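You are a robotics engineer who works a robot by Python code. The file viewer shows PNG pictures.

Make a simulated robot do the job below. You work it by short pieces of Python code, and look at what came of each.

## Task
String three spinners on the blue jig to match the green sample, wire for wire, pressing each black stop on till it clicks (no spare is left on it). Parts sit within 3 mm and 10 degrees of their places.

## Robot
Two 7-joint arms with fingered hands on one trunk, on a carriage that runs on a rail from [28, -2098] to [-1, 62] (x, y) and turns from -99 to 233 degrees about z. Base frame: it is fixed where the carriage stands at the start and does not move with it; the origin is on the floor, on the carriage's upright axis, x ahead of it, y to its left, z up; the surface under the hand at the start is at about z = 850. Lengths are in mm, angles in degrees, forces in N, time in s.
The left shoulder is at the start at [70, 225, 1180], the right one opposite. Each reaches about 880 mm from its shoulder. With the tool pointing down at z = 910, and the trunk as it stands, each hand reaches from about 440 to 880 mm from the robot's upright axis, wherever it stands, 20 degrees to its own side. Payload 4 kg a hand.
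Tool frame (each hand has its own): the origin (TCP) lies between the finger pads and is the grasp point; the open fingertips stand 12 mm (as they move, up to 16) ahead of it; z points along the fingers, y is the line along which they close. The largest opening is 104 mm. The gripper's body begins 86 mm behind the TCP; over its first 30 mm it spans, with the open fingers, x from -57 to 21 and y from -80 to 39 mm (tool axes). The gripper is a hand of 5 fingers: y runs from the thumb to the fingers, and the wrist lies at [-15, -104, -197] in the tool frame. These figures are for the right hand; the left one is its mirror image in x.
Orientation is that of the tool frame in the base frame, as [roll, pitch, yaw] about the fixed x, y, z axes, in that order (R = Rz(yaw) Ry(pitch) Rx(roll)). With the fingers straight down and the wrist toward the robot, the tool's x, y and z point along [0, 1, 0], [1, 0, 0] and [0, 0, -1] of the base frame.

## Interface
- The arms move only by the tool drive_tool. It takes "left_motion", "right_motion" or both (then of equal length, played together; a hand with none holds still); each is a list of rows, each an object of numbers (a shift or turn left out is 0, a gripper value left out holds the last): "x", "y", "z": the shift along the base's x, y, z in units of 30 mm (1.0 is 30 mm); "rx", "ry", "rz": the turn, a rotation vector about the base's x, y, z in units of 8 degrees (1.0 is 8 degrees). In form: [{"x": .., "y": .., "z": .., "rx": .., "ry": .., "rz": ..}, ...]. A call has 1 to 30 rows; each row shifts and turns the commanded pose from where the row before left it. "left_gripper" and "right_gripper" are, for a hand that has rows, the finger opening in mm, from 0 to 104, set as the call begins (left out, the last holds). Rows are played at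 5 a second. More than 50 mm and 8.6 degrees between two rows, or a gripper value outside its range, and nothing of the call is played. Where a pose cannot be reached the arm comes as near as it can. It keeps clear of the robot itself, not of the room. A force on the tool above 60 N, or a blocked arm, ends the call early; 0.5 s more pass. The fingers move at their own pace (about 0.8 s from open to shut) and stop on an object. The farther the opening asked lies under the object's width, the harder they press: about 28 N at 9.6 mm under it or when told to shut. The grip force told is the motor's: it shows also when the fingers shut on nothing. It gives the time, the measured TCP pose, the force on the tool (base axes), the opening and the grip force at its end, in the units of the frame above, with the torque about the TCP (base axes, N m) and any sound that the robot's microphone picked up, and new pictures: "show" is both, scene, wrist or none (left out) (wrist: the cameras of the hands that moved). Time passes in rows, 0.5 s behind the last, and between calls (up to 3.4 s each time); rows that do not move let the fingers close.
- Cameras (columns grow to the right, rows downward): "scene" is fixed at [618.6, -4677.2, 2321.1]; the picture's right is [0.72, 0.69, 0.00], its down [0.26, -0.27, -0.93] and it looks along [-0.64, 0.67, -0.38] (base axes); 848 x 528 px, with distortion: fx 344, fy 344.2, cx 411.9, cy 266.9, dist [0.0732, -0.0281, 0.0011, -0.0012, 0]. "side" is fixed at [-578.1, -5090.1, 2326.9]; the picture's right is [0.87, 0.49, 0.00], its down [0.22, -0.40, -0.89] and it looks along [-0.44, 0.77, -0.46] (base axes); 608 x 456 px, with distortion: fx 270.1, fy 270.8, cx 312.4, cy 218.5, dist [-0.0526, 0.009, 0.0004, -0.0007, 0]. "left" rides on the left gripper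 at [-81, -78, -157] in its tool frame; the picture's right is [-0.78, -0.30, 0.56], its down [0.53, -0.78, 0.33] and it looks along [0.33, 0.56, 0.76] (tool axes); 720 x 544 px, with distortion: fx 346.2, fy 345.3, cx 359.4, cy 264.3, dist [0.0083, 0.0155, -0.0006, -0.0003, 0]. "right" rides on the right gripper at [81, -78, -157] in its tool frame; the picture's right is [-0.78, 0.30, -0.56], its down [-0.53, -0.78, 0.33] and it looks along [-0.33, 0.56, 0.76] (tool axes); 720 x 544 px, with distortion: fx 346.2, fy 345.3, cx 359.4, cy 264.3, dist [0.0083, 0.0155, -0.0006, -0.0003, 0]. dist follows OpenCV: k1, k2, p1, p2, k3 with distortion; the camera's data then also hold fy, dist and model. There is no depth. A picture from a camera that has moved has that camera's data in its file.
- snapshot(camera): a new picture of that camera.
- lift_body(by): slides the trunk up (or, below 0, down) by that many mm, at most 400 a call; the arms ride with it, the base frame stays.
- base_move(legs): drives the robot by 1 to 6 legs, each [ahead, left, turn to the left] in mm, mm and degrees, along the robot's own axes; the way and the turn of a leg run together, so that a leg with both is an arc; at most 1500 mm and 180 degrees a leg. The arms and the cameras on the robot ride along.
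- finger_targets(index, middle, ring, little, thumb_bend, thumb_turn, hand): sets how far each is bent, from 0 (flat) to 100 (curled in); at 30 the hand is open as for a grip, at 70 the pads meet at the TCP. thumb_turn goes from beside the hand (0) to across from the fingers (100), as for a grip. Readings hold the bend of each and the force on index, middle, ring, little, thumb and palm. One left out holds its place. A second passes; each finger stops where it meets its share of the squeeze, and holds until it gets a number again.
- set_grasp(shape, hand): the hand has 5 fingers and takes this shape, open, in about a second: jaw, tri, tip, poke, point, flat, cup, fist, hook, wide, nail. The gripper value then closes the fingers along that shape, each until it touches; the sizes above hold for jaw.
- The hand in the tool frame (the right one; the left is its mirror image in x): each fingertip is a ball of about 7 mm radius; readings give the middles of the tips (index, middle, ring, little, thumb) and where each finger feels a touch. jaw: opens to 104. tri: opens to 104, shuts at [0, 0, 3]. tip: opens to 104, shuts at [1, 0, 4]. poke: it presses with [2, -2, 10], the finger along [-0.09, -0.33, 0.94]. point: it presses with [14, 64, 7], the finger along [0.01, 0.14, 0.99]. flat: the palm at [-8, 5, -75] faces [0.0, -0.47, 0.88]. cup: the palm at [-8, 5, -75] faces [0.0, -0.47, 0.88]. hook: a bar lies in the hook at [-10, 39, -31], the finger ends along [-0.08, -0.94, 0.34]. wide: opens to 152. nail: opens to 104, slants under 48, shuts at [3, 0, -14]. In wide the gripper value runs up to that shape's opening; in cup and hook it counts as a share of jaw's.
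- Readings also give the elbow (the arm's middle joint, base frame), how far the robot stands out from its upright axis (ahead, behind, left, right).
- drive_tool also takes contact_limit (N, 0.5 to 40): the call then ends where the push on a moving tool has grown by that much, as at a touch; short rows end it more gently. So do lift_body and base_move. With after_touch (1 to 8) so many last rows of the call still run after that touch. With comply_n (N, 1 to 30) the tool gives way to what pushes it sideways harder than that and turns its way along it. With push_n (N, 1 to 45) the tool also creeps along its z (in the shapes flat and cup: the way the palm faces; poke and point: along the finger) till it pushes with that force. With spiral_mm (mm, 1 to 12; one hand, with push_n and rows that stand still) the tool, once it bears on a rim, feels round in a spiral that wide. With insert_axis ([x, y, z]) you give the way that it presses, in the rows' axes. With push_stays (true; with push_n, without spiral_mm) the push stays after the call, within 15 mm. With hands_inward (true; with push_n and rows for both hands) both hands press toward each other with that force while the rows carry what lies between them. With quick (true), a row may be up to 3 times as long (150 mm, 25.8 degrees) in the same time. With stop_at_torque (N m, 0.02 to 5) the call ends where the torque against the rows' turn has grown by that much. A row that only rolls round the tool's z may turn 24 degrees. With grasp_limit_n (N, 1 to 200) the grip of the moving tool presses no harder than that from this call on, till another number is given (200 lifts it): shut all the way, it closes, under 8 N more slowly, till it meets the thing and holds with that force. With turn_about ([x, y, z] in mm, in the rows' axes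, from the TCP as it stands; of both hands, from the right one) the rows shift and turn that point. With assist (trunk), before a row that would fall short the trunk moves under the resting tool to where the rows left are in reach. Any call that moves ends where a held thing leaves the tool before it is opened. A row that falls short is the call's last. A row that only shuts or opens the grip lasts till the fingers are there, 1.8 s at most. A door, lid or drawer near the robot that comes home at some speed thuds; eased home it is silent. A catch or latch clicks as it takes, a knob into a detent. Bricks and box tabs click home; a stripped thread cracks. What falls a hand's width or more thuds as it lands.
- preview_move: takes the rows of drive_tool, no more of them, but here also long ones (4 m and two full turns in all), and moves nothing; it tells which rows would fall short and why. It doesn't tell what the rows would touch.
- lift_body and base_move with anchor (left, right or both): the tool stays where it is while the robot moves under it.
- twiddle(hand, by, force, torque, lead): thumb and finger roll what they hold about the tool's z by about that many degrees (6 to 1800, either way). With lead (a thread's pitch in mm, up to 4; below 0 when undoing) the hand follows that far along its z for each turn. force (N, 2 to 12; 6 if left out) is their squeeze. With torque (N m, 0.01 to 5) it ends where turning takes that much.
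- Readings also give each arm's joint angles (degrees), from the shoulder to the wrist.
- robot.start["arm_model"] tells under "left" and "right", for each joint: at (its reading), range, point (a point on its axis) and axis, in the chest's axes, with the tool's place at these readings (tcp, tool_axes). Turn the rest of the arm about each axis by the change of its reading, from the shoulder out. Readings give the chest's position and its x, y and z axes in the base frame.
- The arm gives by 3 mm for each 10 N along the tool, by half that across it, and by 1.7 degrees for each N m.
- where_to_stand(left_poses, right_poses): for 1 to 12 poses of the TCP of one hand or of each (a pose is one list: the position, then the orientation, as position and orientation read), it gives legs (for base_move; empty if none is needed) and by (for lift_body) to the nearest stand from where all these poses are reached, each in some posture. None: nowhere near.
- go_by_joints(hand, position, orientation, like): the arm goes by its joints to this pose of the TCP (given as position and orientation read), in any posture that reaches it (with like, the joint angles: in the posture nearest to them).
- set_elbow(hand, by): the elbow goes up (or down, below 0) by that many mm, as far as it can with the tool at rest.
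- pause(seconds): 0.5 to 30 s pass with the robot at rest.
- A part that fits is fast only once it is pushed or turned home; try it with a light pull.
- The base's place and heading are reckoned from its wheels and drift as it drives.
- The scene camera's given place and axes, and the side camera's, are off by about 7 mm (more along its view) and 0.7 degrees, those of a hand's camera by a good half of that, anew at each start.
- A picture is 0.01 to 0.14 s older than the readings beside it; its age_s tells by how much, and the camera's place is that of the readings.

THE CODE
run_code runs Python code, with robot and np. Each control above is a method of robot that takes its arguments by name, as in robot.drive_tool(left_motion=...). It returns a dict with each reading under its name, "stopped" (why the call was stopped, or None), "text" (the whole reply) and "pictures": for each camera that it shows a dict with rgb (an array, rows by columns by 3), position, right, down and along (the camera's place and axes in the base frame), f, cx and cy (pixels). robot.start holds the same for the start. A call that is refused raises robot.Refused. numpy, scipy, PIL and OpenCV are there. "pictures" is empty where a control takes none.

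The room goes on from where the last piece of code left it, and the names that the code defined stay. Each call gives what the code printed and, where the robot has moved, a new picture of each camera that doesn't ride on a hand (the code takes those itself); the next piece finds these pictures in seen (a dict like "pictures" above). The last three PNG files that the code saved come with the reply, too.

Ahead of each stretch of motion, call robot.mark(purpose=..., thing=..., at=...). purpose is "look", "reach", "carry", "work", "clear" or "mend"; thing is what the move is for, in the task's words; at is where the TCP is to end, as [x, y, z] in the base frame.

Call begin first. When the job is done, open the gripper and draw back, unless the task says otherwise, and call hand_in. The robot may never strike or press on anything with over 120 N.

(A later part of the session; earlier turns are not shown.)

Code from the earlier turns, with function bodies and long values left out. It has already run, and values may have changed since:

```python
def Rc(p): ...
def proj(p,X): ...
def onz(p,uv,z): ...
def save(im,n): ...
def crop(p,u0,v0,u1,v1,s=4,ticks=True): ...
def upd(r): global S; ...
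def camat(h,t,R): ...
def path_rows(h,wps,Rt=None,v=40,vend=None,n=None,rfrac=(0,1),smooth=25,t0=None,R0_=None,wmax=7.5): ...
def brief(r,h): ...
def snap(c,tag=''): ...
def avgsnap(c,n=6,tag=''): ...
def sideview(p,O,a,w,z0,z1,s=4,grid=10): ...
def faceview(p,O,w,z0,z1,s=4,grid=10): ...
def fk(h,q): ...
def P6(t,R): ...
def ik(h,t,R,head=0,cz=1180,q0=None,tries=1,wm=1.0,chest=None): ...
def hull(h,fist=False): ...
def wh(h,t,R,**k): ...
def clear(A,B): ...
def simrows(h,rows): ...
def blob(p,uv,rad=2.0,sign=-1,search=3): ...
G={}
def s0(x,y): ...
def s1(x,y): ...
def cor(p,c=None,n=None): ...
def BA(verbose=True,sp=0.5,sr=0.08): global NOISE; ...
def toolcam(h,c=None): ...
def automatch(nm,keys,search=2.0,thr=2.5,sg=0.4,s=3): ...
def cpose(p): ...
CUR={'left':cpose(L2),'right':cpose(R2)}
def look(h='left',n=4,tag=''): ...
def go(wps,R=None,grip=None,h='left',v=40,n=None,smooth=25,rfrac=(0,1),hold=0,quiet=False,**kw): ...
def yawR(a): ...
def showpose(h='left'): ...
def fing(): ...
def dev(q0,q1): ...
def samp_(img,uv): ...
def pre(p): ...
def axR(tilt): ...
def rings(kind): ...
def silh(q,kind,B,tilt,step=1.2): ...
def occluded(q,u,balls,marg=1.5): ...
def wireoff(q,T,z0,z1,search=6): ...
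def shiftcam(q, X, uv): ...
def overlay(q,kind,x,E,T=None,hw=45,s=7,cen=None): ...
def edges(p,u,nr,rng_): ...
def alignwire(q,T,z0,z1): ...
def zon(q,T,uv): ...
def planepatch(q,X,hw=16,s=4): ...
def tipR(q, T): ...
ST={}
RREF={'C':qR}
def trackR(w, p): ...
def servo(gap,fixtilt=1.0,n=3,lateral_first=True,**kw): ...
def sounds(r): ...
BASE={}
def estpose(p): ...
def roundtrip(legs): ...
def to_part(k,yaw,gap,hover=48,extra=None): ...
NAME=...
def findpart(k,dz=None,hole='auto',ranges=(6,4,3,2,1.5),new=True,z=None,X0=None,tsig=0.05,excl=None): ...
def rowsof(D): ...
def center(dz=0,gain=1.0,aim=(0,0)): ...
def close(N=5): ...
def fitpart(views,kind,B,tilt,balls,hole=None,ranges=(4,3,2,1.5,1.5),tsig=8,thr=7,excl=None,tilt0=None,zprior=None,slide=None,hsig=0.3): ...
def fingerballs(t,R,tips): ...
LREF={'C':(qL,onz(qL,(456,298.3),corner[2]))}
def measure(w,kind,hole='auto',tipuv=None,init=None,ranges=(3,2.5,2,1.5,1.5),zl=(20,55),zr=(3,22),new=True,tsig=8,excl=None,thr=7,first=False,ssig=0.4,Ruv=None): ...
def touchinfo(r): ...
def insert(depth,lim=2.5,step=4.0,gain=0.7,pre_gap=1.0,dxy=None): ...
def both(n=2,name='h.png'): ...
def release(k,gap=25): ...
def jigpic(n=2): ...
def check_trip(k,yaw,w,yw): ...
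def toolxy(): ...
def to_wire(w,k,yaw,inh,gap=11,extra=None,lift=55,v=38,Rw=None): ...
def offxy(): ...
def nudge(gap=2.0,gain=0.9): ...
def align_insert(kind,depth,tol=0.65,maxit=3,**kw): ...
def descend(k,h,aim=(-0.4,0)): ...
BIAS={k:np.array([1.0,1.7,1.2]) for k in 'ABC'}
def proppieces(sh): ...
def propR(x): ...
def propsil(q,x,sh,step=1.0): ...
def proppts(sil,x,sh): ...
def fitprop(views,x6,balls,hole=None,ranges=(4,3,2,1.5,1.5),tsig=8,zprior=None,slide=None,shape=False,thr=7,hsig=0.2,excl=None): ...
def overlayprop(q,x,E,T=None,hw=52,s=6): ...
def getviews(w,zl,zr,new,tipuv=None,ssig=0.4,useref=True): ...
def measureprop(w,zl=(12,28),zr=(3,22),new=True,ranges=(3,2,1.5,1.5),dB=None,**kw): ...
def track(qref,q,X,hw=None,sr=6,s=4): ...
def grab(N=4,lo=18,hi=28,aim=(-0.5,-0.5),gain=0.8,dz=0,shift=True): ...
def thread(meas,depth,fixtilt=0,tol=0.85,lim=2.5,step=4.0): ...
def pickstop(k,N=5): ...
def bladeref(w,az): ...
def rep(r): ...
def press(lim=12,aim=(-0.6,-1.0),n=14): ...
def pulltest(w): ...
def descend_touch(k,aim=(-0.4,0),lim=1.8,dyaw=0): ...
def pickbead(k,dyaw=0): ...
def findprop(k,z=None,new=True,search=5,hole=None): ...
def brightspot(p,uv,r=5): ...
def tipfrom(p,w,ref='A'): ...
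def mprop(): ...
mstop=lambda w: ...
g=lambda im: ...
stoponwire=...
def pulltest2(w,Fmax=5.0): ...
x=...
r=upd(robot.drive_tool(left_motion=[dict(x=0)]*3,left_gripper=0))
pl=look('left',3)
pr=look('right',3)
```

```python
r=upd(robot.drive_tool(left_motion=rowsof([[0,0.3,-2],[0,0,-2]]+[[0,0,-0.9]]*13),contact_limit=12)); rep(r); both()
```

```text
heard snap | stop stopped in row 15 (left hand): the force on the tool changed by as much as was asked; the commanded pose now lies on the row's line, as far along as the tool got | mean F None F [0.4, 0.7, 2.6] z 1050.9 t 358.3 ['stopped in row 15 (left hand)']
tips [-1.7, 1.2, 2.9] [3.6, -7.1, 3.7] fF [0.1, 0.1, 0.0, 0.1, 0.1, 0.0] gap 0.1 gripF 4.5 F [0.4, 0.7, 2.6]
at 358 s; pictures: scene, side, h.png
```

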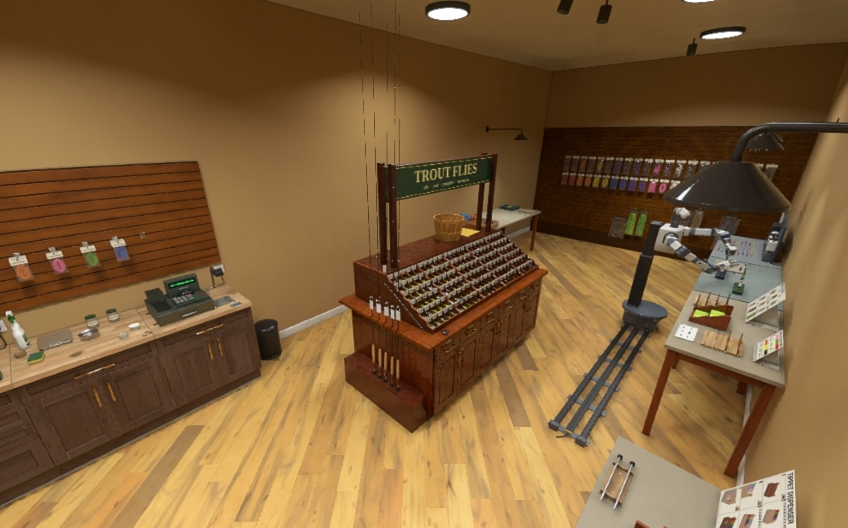

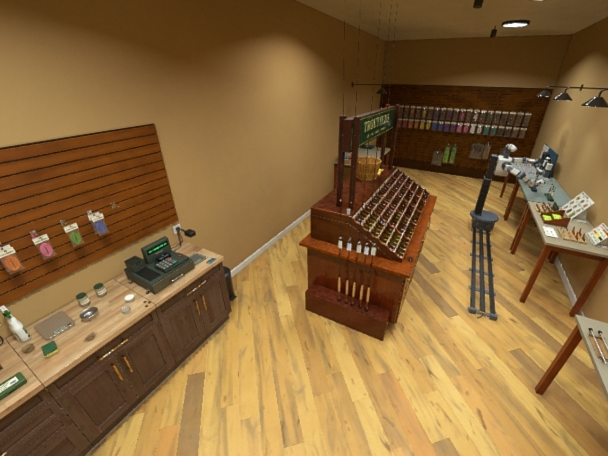

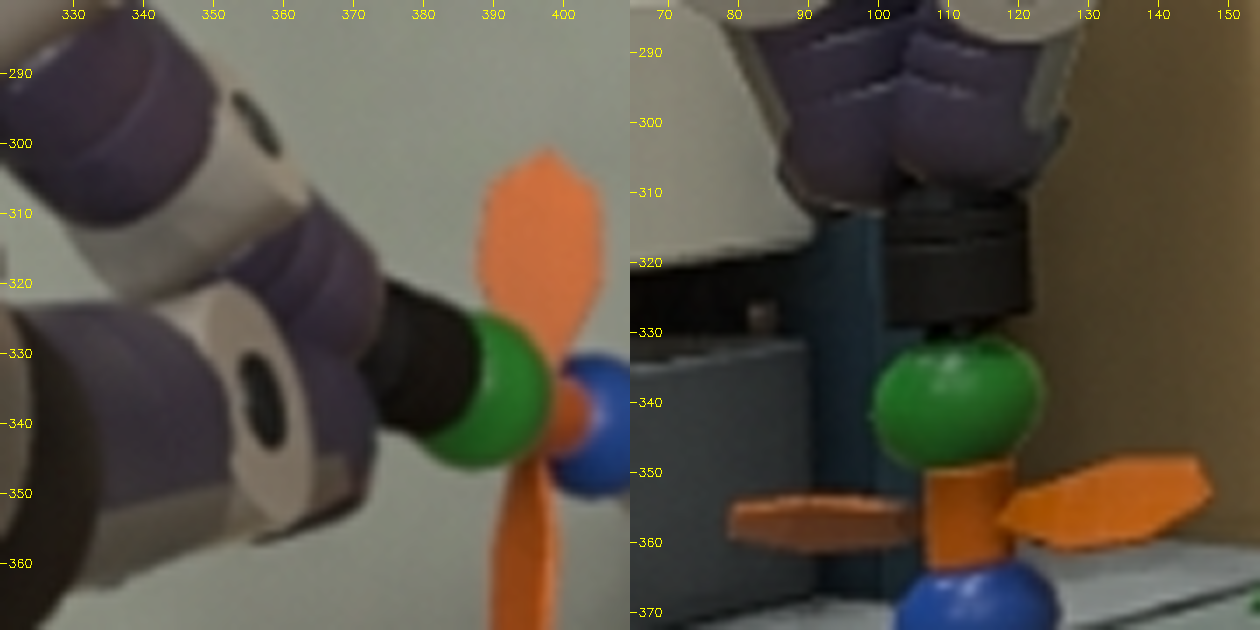

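```python
def pulltest3(w,Fmax=1.7):
    robot.mark(purpose='work',thing='black stop',at=[float(v) for v in (G['tip'+w]+[1,1,2]).round()])
    r=upd(robot.drive_tool(left_motion=rowsof([[0,0,1],[0,0,0.5],[0,0,-3],[0,0,-4],[0,0,-3.5],[0,0,-2]]),left_gripper=20,contact_limit=4)); rep(r)
    if r['stopped']: return
    x=stoponwire(w,7.7); B=ST['inhand'][0]; d=0.8*ST['Rl'].apply([B[0]+0.4,B[1]+0.8,0]); d[2]=0
    r=upd(robot.drive_tool(left_motion=rowsof([d]+[[0,0,0]]*4),left_gripper=0,grasp_limit_n=4)); rep(r); p0=look('right',2); F0=r['left_mean force'][2]
    dz=1.2 if F0>-0.5 else 0.6
    for i in range(3):
        r=upd(robot.drive_tool(left_motion=rowsof([[0,0,dz]]+[[0,0,0]]*3))); rep(r); F=-r['left_mean force'][2]; print('pull',round(F,2))
        if r.get('heard') or F>Fmax-0.3: break
        dz=0.5
    p1=look('right',2); uv=proj(cor(p1),G['tip'+w])[0].astype(int); u0=max(0,uv[0]-35)
    save(g(np.hstack([crop(pp,u0,uv[1]-35,u0+70,uv[1]+35,9) for pp in(p0,p1)])),'h.png')
pulltest3('B')
```

```text
heard None | stop None | mean F None F [-0.4, -0.3, 0.8] z 1039.0 t 360.6 []
tips [0.7, 17.7, 4.2] [-0.6, -17.6, 2.7] fF [0.0, 0.1, 0.0, 0.0, 0.0, 0.0] gap 18.9 gripF 0.0 F [-0.4, -0.3, 0.8]
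off [-0.03 -0.08 -7.62] tilt [0.6 0.8] sd [0.15 0.09 0.08 1.01 0.67] dil,slide [-0.05  0.31  0.11] inhand [-1.3 -0.9 10. ] | Rshift [-0.06  0.04] 0 L 0.96 0 hole res None
heard None | stop None | mean F [-0.12, -0.19, -0.52] F [0.0, 0.8, 0.1] z 1038.7 t 362.4 []
tips [-1.4, 9.4, 3.9] [0.3, -12.7, 2.7] fF [4.4, 0.2, 0.1, 0.0, 4.7, 0.1] gap 5.2 gripF 3.5 F [0.0, 0.8, 0.1]
heard None | stop None | mean F [-0.58, 0.34, -0.12] F [-0.6, 0.7, 0.9] z 1038.7 t 363.2 []
tips [-1.4, 9.4, 3.9] [0.3, -12.7, 2.7] fF [4.6, 0.1, 0.1, 0.0, 4.7, 0.0] gap 5.2 gripF 3.9 F [-0.6, 0.7, 0.9]
pull 0.12
heard None | stop None | mean F [0.48, 0.75, -0.23] F [0.7, 1.3, -1.3] z 1040.3 t 364.7 []
tips [-0.8, 9.5, 4.9] [0.3, -12.7, 2.7] fF [4.6, 0.0, 0.0, 0.0, 4.6, 0.1] gap 5.0 gripF 4.0 F [0.7, 1.3, -1.3]
pull 0.23
heard None | stop None | mean F [0.41, 1.57, -1.68] F [0.5, 1.6, -2.5] z 1040.4 t 365.6 []
tips [-0.8, 9.5, 4.9] [0.3, -12.7, 2.7] fF [4.7, 0.0, 0.1, 0.0, 4.4, 0.1] gap 5.0 gripF 4.0 F [0.5, 1.6, -2.5]
pull 1.68
at 366 s; pictures: scene, side, m.png, h.png
```

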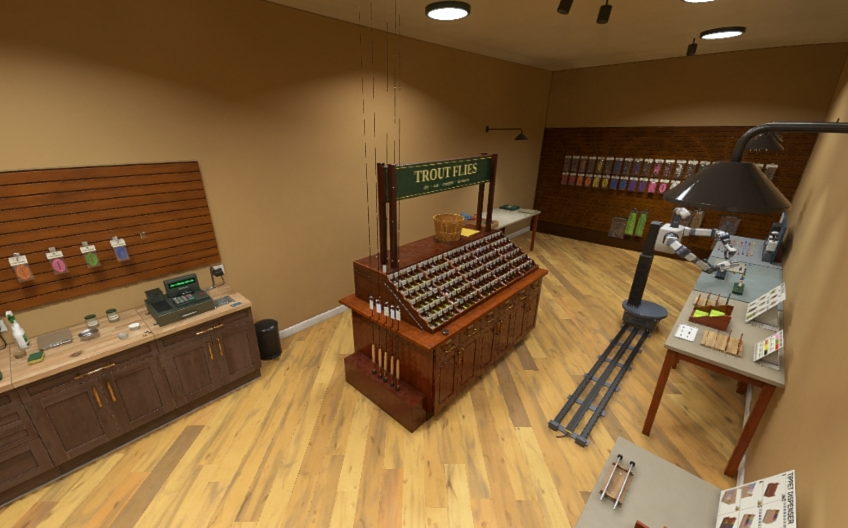

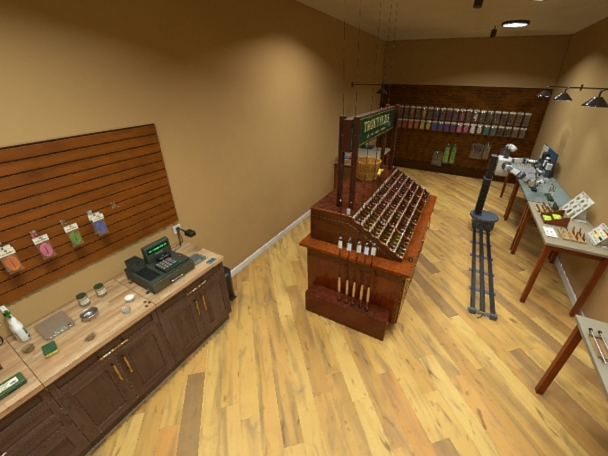

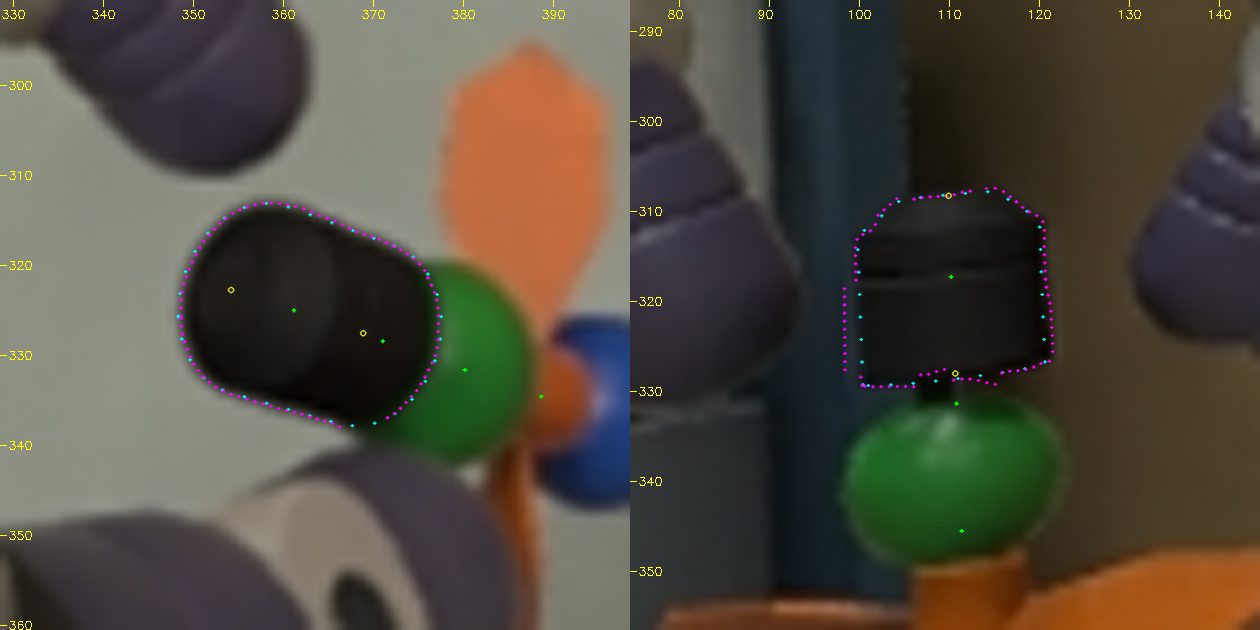

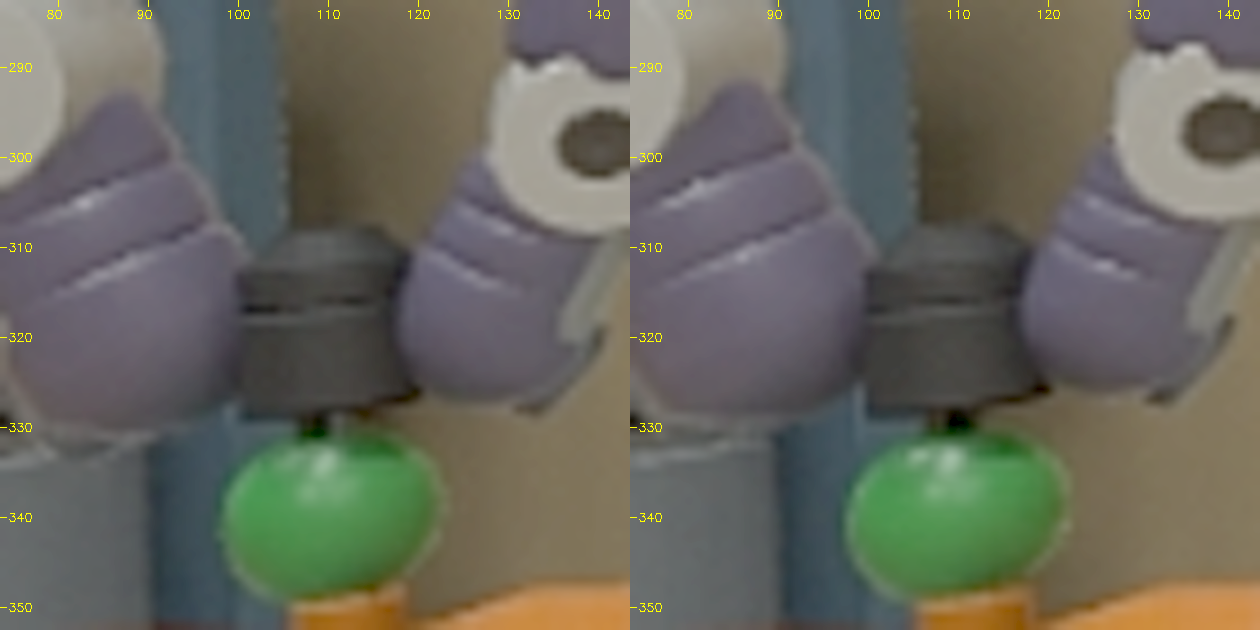

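```python
release('stop_b',30)
p=look('left',1); CUR['left']=estpose(p); x=stoponwire('B',7.6)
if check_trip('skirt_red',-15,'A',-30):
    to_part('skirt_red',-15,32,hover=58)
    x=findpart('skirt_red',hole=None)
pR=look('right',4); save(crop(pR,0,290,260,544,4),'r.png')
```

```text
released ([], None) []
off [-0.05  0.16 -7.62] tilt [1.5 0.6] sd [0.18 0.08 0.08 1.18 0.67] dil,slide [0.04 0.39 0.13] inhand [-0.1 -0.2 12.3] | Rshift [-0.04  0.04] 0 L 0.96 0 hole res None
trip skirt_red -15 every row is in reach
left t 371.0 stop None pos [623.1, 415.3, 921.1] ori [179.8, 0.2, 74.6] F [0.1, 0.6, 0.3] gap 32.1 gripF 0.0
[75.4, 67.3, -80.8, 84.4, 83.8, -48.0, 1.8]
skirt_red at [622.89 413.72 862.3 ] tilt [-0. -0.] d(prev) [-0.3  0.1] tool [-1.24  0.56 58.38] tcp [622.6 415.3 920.7] rot [ -0.2  -0.1 -15.4] dil 0.14 hole res None
at 371 s; pictures: scene, side, m.png, r.png
```

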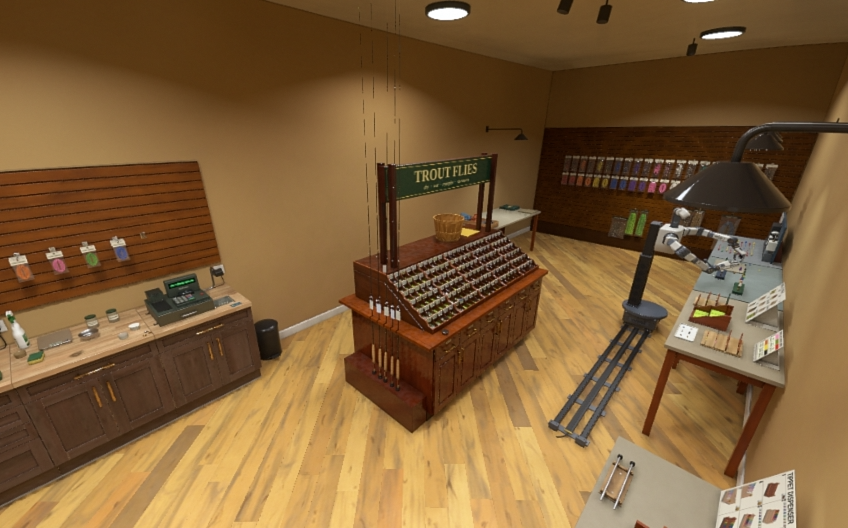

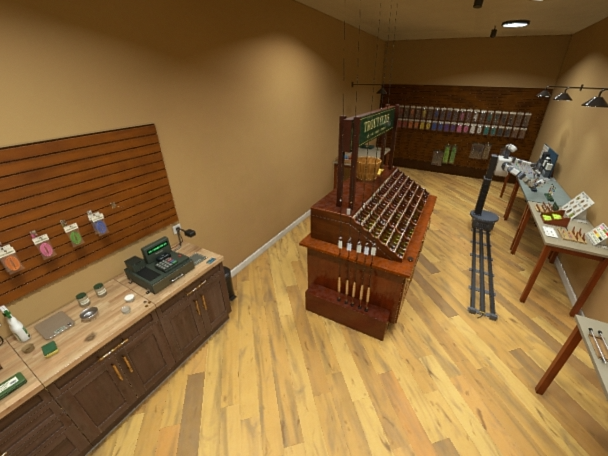

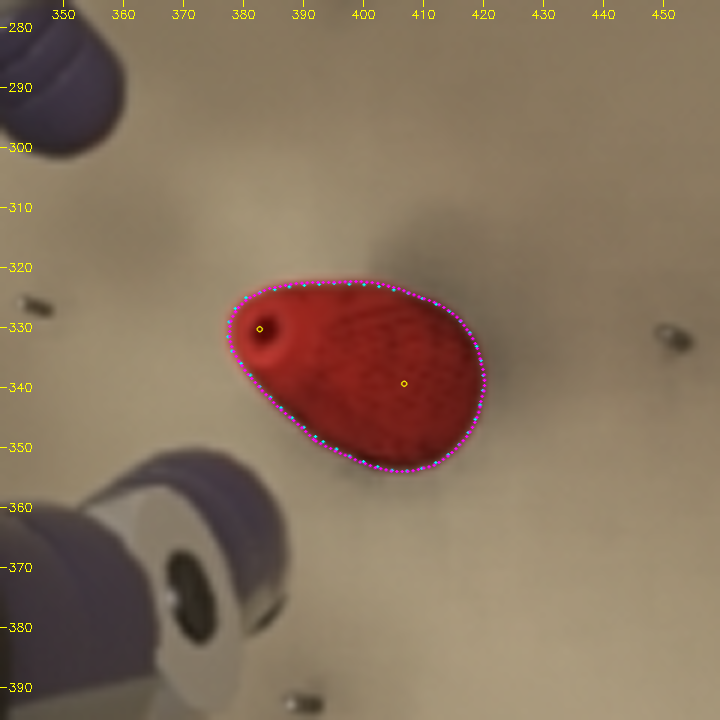

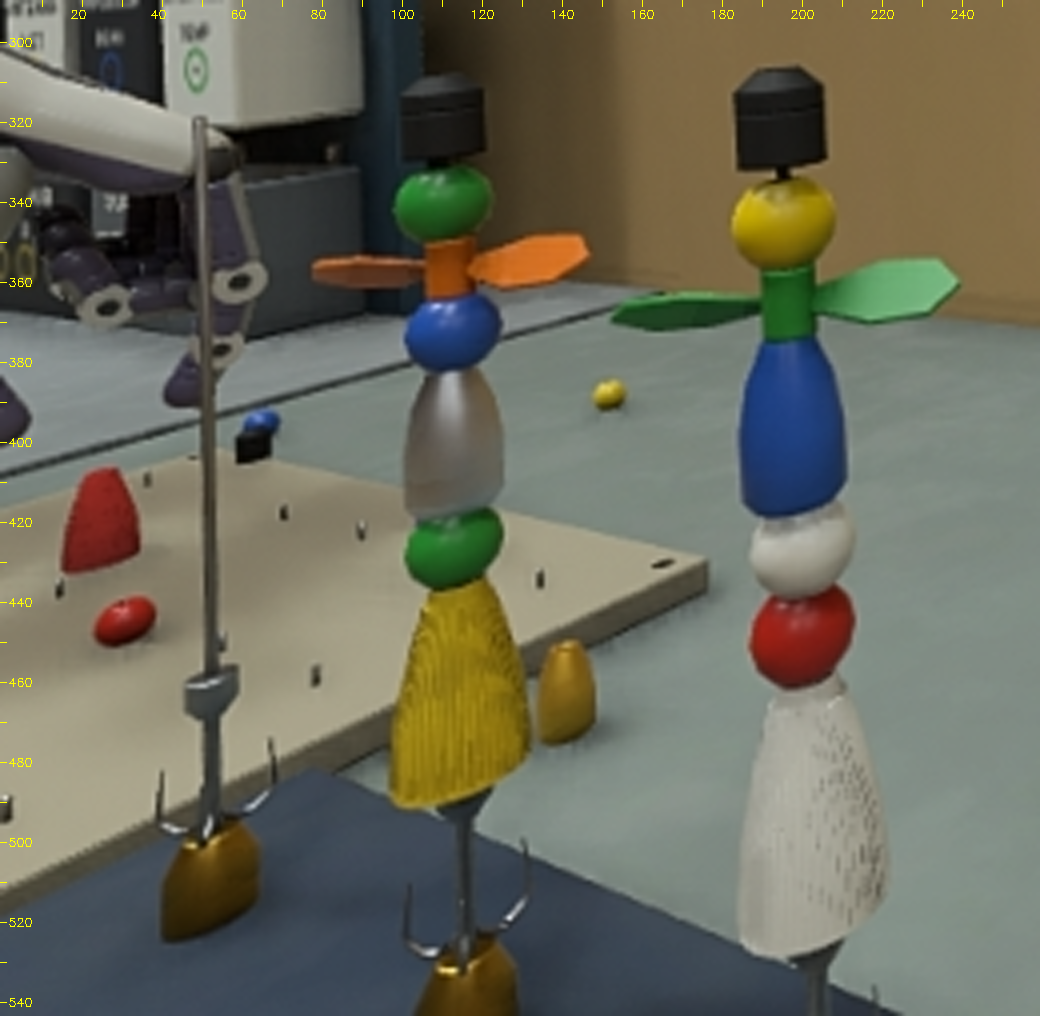

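```python
qa,d=trackR('A',pR); print(d,proj(qa,G['tipA'])); RREF['A']=qa; RPATCH=[(96,362,132,440),(178,405,222,470)]
r=descend('skirt_red',15.5)
x=findpart('skirt_red',hole=None,ranges=(4,3,2,1.5))
o=toolxy(); print(o)
if not r['stopped'] and abs(o[0]+0.5)<2 and abs(o[1])<3:
    ok=grab(4,lo=24,hi=36)
```

```text
[-0.25030851  0.84224823] [[ 49.61562734 318.34047799]]
([], None) [624.4, 412.7, 875.9] None
tips [0.2, 22.9, 4.0] [0.3, -24.8, 3.1] fF [0.1, 0.1, 0.0, 0.0, 0.0, 0.0] gap 32.1 gripF 0.0 F [-0.4, 0.0, 0.2]
skirt_red at [623.74 414.26 862.3 ] tilt [-0. -0.] d(prev) [0.8 0.5] tool [ 1.11 -0.95 14.6 ] tcp [624.3 412.9 876.9] rot [ -0.   -0.1 -15.4] dil 0.18 hole res None
[ 1.11397093 -0.95424556 14.59780757]
tips [-1.1, 11.5, 5.1] [0.0, -15.4, 3.1] fF [4.8, 0.0, 0.0, 0.0, 4.7, 0.1] gap 8.3 gripF 4.0 F [0.6, -0.3, -0.6]
touch [[-0.2, 7.4, 5.7], None, None, None, [-0.7, -9.0, 4.3]] t 374.6
span 26.9 mid -2.0 ok True
at 375 s; pictures: scene, side, m.png, g.png
```

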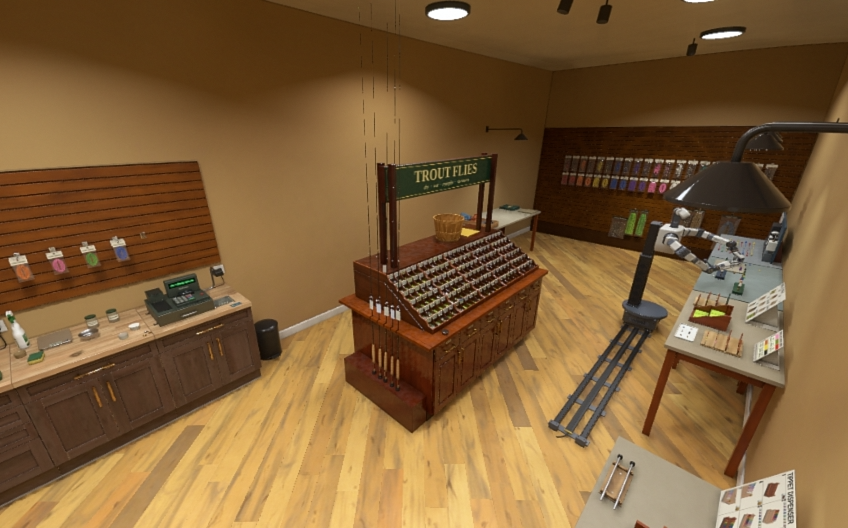

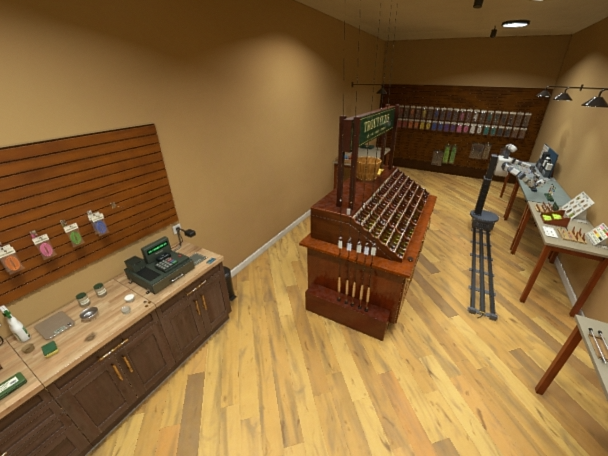

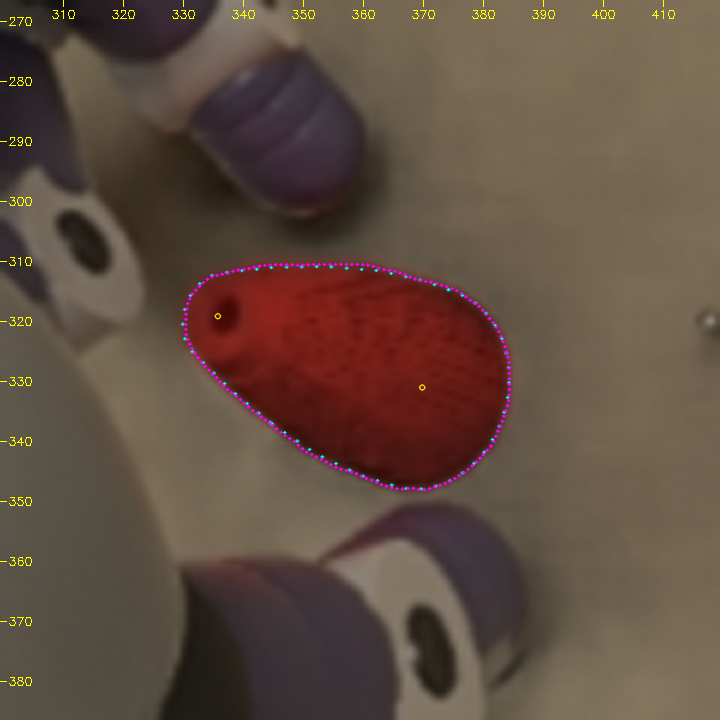

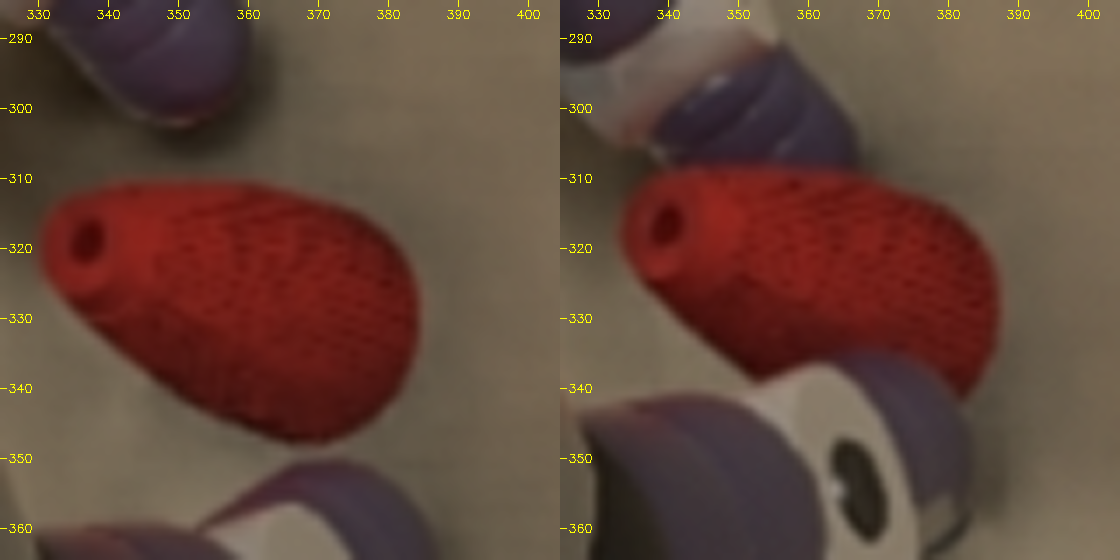

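```python
BIAS['A']=np.array([1.2,1.2,0.3])
ok=to_wire('A','skirt_red',-30,[-0.4,-0.8,15.0],gap=21,v=36)
ST['pL']=look(tag='mA'); ST['pR']=look('right',tag='mA')
q=cor(ST['pL']); print(proj(q,G['tipA']))
save(np.hstack([crop(ST['pL'],330,295,420,365,8),crop(ST['pR'],15,260,85,330,8)]),'h.png'); save(ST['pL']['rgb'],'a.png')
```

```text
left t 378.1 stop None pos [539.6, 89.2, 1072.7] ori [180.0, -0.4, 59.8] F [0.6, -0.2, -0.1] gap 8.1 gripF 4.0
{'left_touch': [[0.7, 6.9, 4.6], None, None, None, [-0.6, -8.4, 3.8]]}
[91.5, 42.7, -77.2, 112.3, 72.1, -74.0, 41.0]
tips [-1.1, 11.5, 5.1] [0.0, -15.4, 3.1] fF [4.6, 0.0, 0.0, 0.0, 4.6, 0.1] gap 8.1 gripF 4.0 F [0.6, -0.2, -0.1]
[[394.66158833 336.2795911 ]]
at 378 s; pictures: scene, side, h.png, a.png
```

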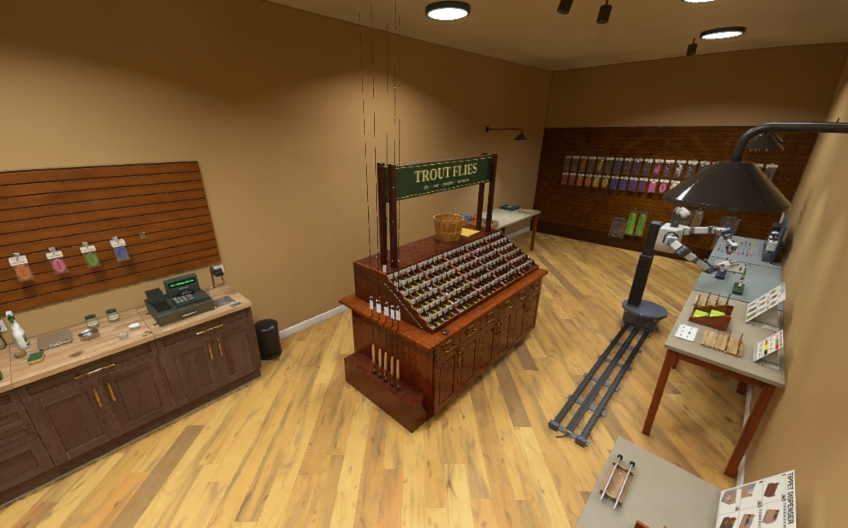

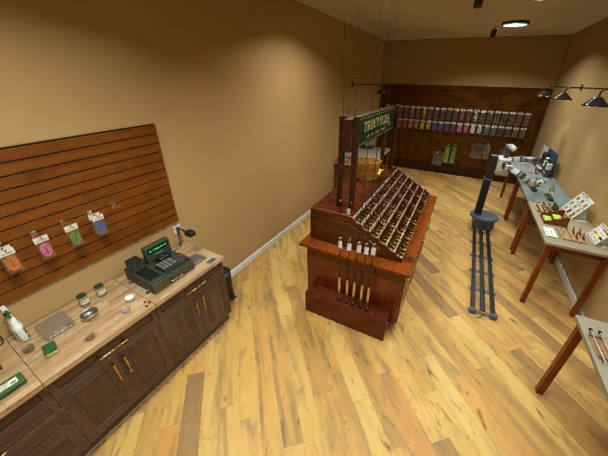

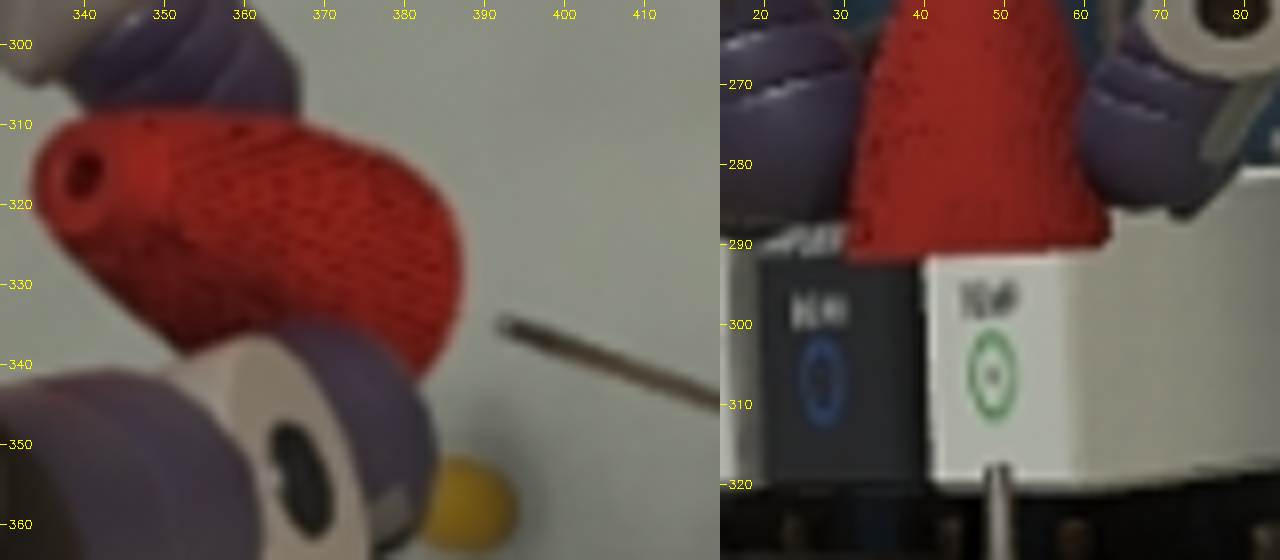

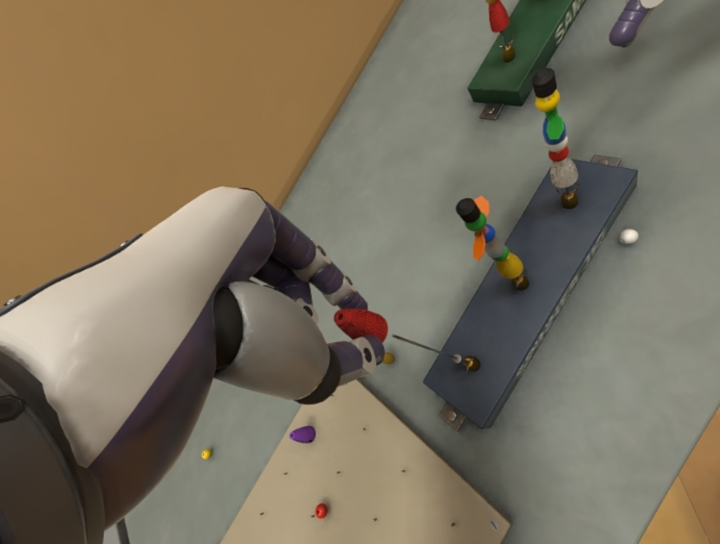

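```python
x=measure('A','skirt',hole=None,tipuv=(392.7,335.0),new=False,ranges=(6,4,3,2,1.5),ssig=0.4,zr=(3,10))
XcA=onz(ST['qL'],(424,383),876.6); print(XcA)
T=G['tipA']; LREF['A']=(shiftcam(ST['qL'],T,(392.6,335.0)),XcA); LREF_A=LREF['A']
```

```text
off [-0.08  1.03 21.85] tilt [ 0.2 -1.6] sd [0.11 0.09 0.07 0.27 0.31] dil,slide [ 0.05  0.38 -0.22] inhand [-0.9 -1.5 14.3] | Rshift [ 0.  -1.1] 0.48 L 0.0 0.25 hole res None
[569.774828   132.91986128 876.6       ]
at 378 s; pictures: m.png
```

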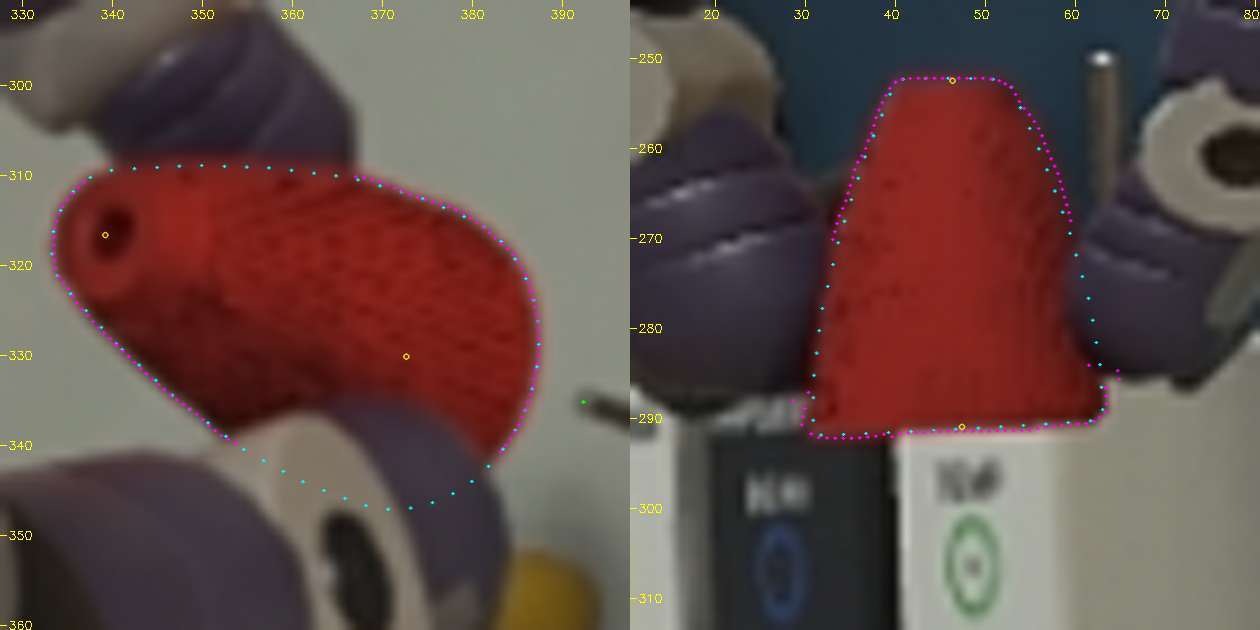

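```python
r=thread(lambda: measure('A','skirt',hole=None,zr=(3,10)),30,fixtilt=0.6)
```

```text
{'left_touch': [[-0.2, 6.2, 4.2], None, None, None, [-0.9, -8.6, 3.5]]}
off [-0.45  0.35  3.46] tilt [-0.8 -1.2] sd [0.14 0.09 0.08 0.32 0.31] dil,slide [ 0.07  1.31 -0.01] inhand [-1.2 -1.8 13.4] | Rshift [-0.1  -0.88] 0.36 L 0.98 -0.05 hole res None
left t 381.8 stop None pos [541.4, 88.4, 1019.4] ori [179.5, 0.4, 59.9] F [-0.3, 0.6, 1.2] gap 8.0 gripF 3.7
([], None)
tips [-1.4, 10.7, 5.2] [0.0, -15.4, 3.1] fF [4.6, 0.0, 0.0, 0.0, 4.9, 0.1] gap 8.0 gripF 3.7 F [-0.3, 0.6, 1.2]
at 382 s; pictures: scene, side, m.png, h.png
```

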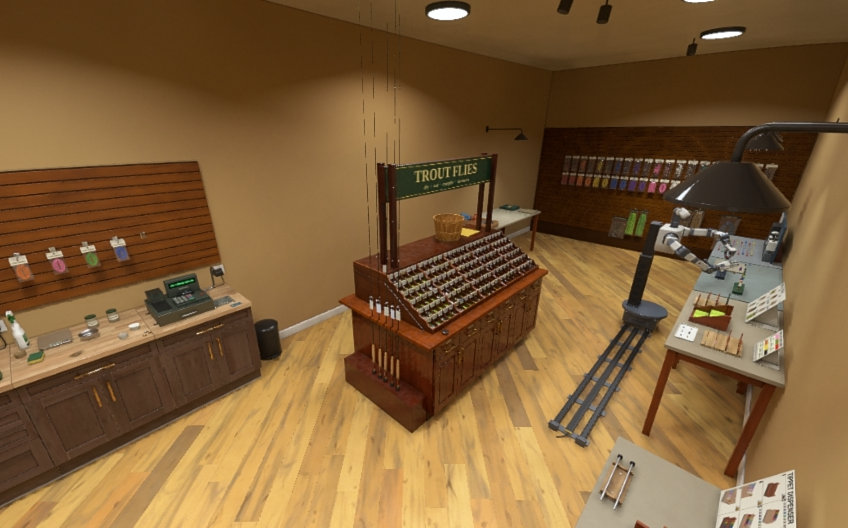

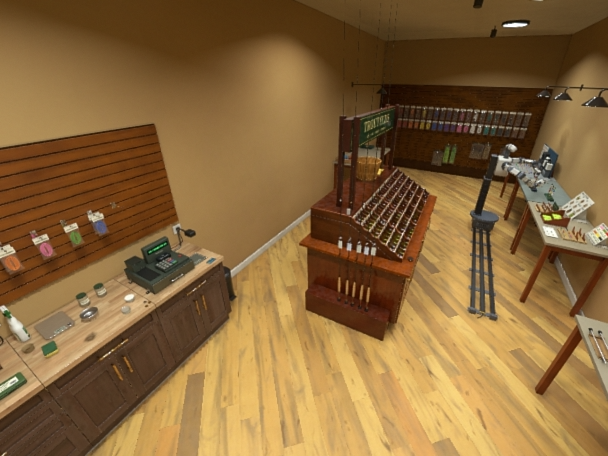

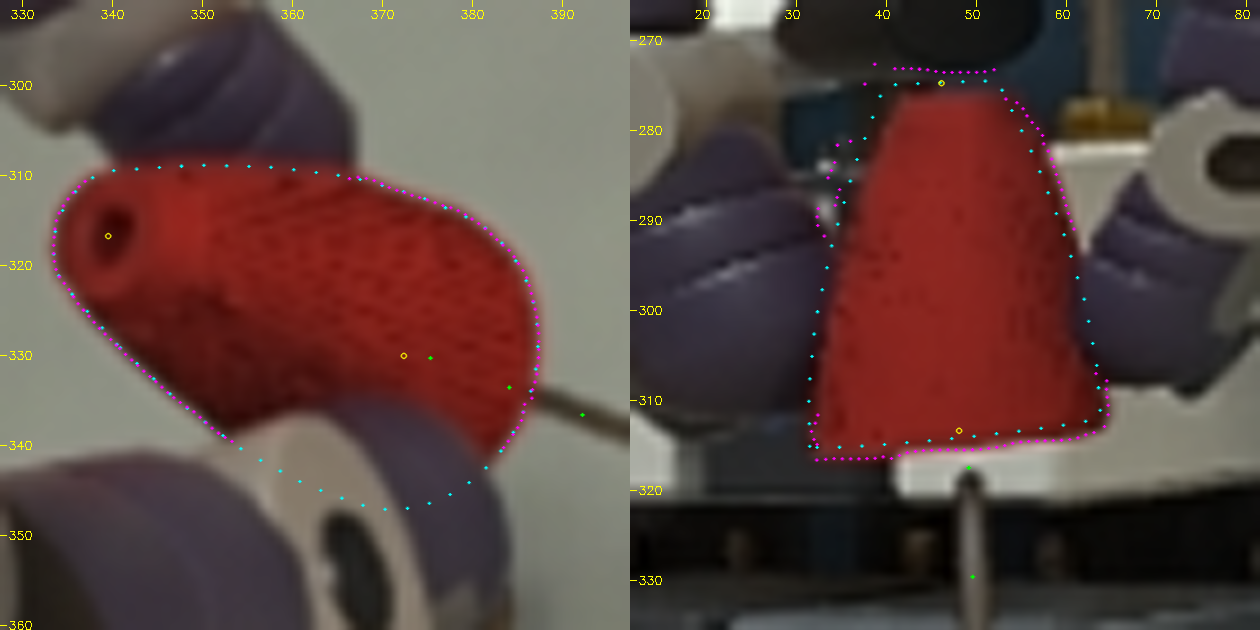

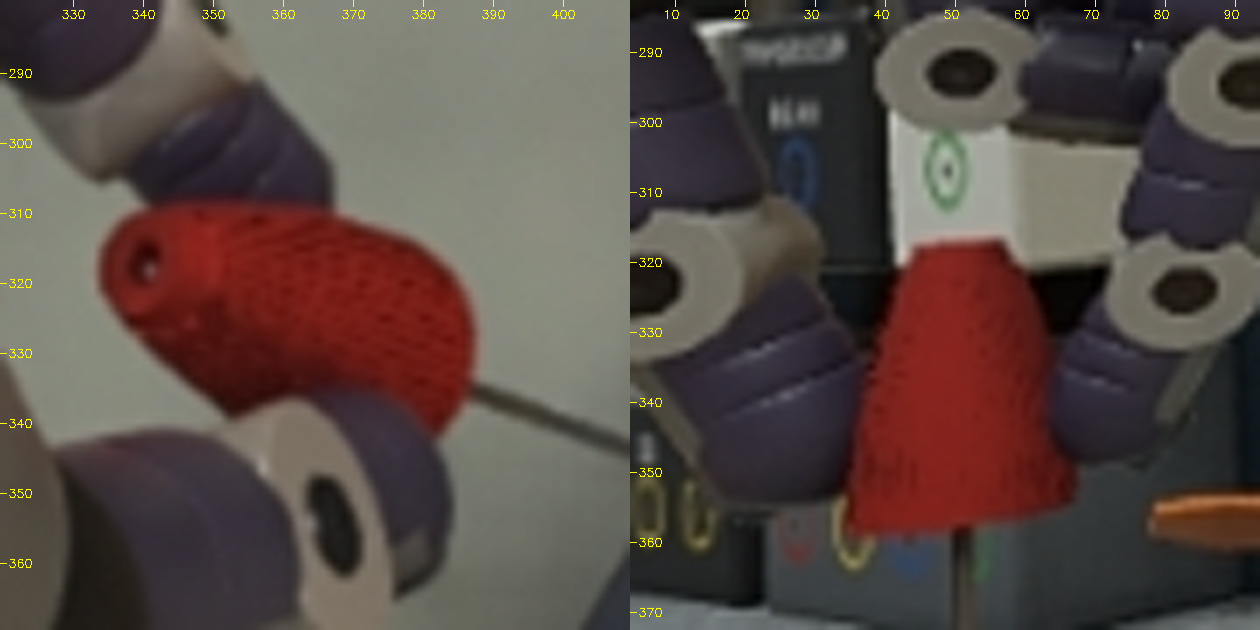

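```python
release('skirt_red',28)
p=look('left',1); CUR['left']=estpose(p); BASE['body_gold'][:2]=(632.3,141.6); b=BASE['body_gold']; t,R=CUR['left']; T=G['tipA']
print(roundtrip([([t[0],t[1],1070],R),([610,130,1060],yawR(-50)),(b+[0,0,80],yawR(-55)),(b+[0,0,13],yawR(-55)),([625,138,1000],yawR(-50)),([590,118,1075],yawR(-35)),(T+[0,0,25],yawR(-30)),(T+[0,0,-15],yawR(-30))]))
robot.mark(purpose='reach',thing=NAME['body_gold'],at=[632.,142.,863.])
r=go([[t[0],t[1],1075],[605,127,1070],[632,141.6,990],b+[0,0,42]],yawR(-55),grip=25,v=38,smooth=22,rfrac=(0.12,0.6))
x=findpart('body_gold',hole=None); jigpic()
```

```text
released ([], None) []
every row is in reach
left t 386.3 stop None pos [630.7, 140.6, 890.4] ori [179.9, 0.0, 35.2] F [0.9, 0.1, 0.4] gap 22.7 gripF 0.1
body_gold at [632.56 141.38 849.6 ] tilt [-0. -0.] d(prev) [ 0.3 -0.2] tool [ 1.91  0.29 41.01] tcp [630.8 140.6 890.6] rot [ -0.1  -0.  -54.8] dil -0.05 hole res None
at 388 s; pictures: scene, side, m.png, r.png
```

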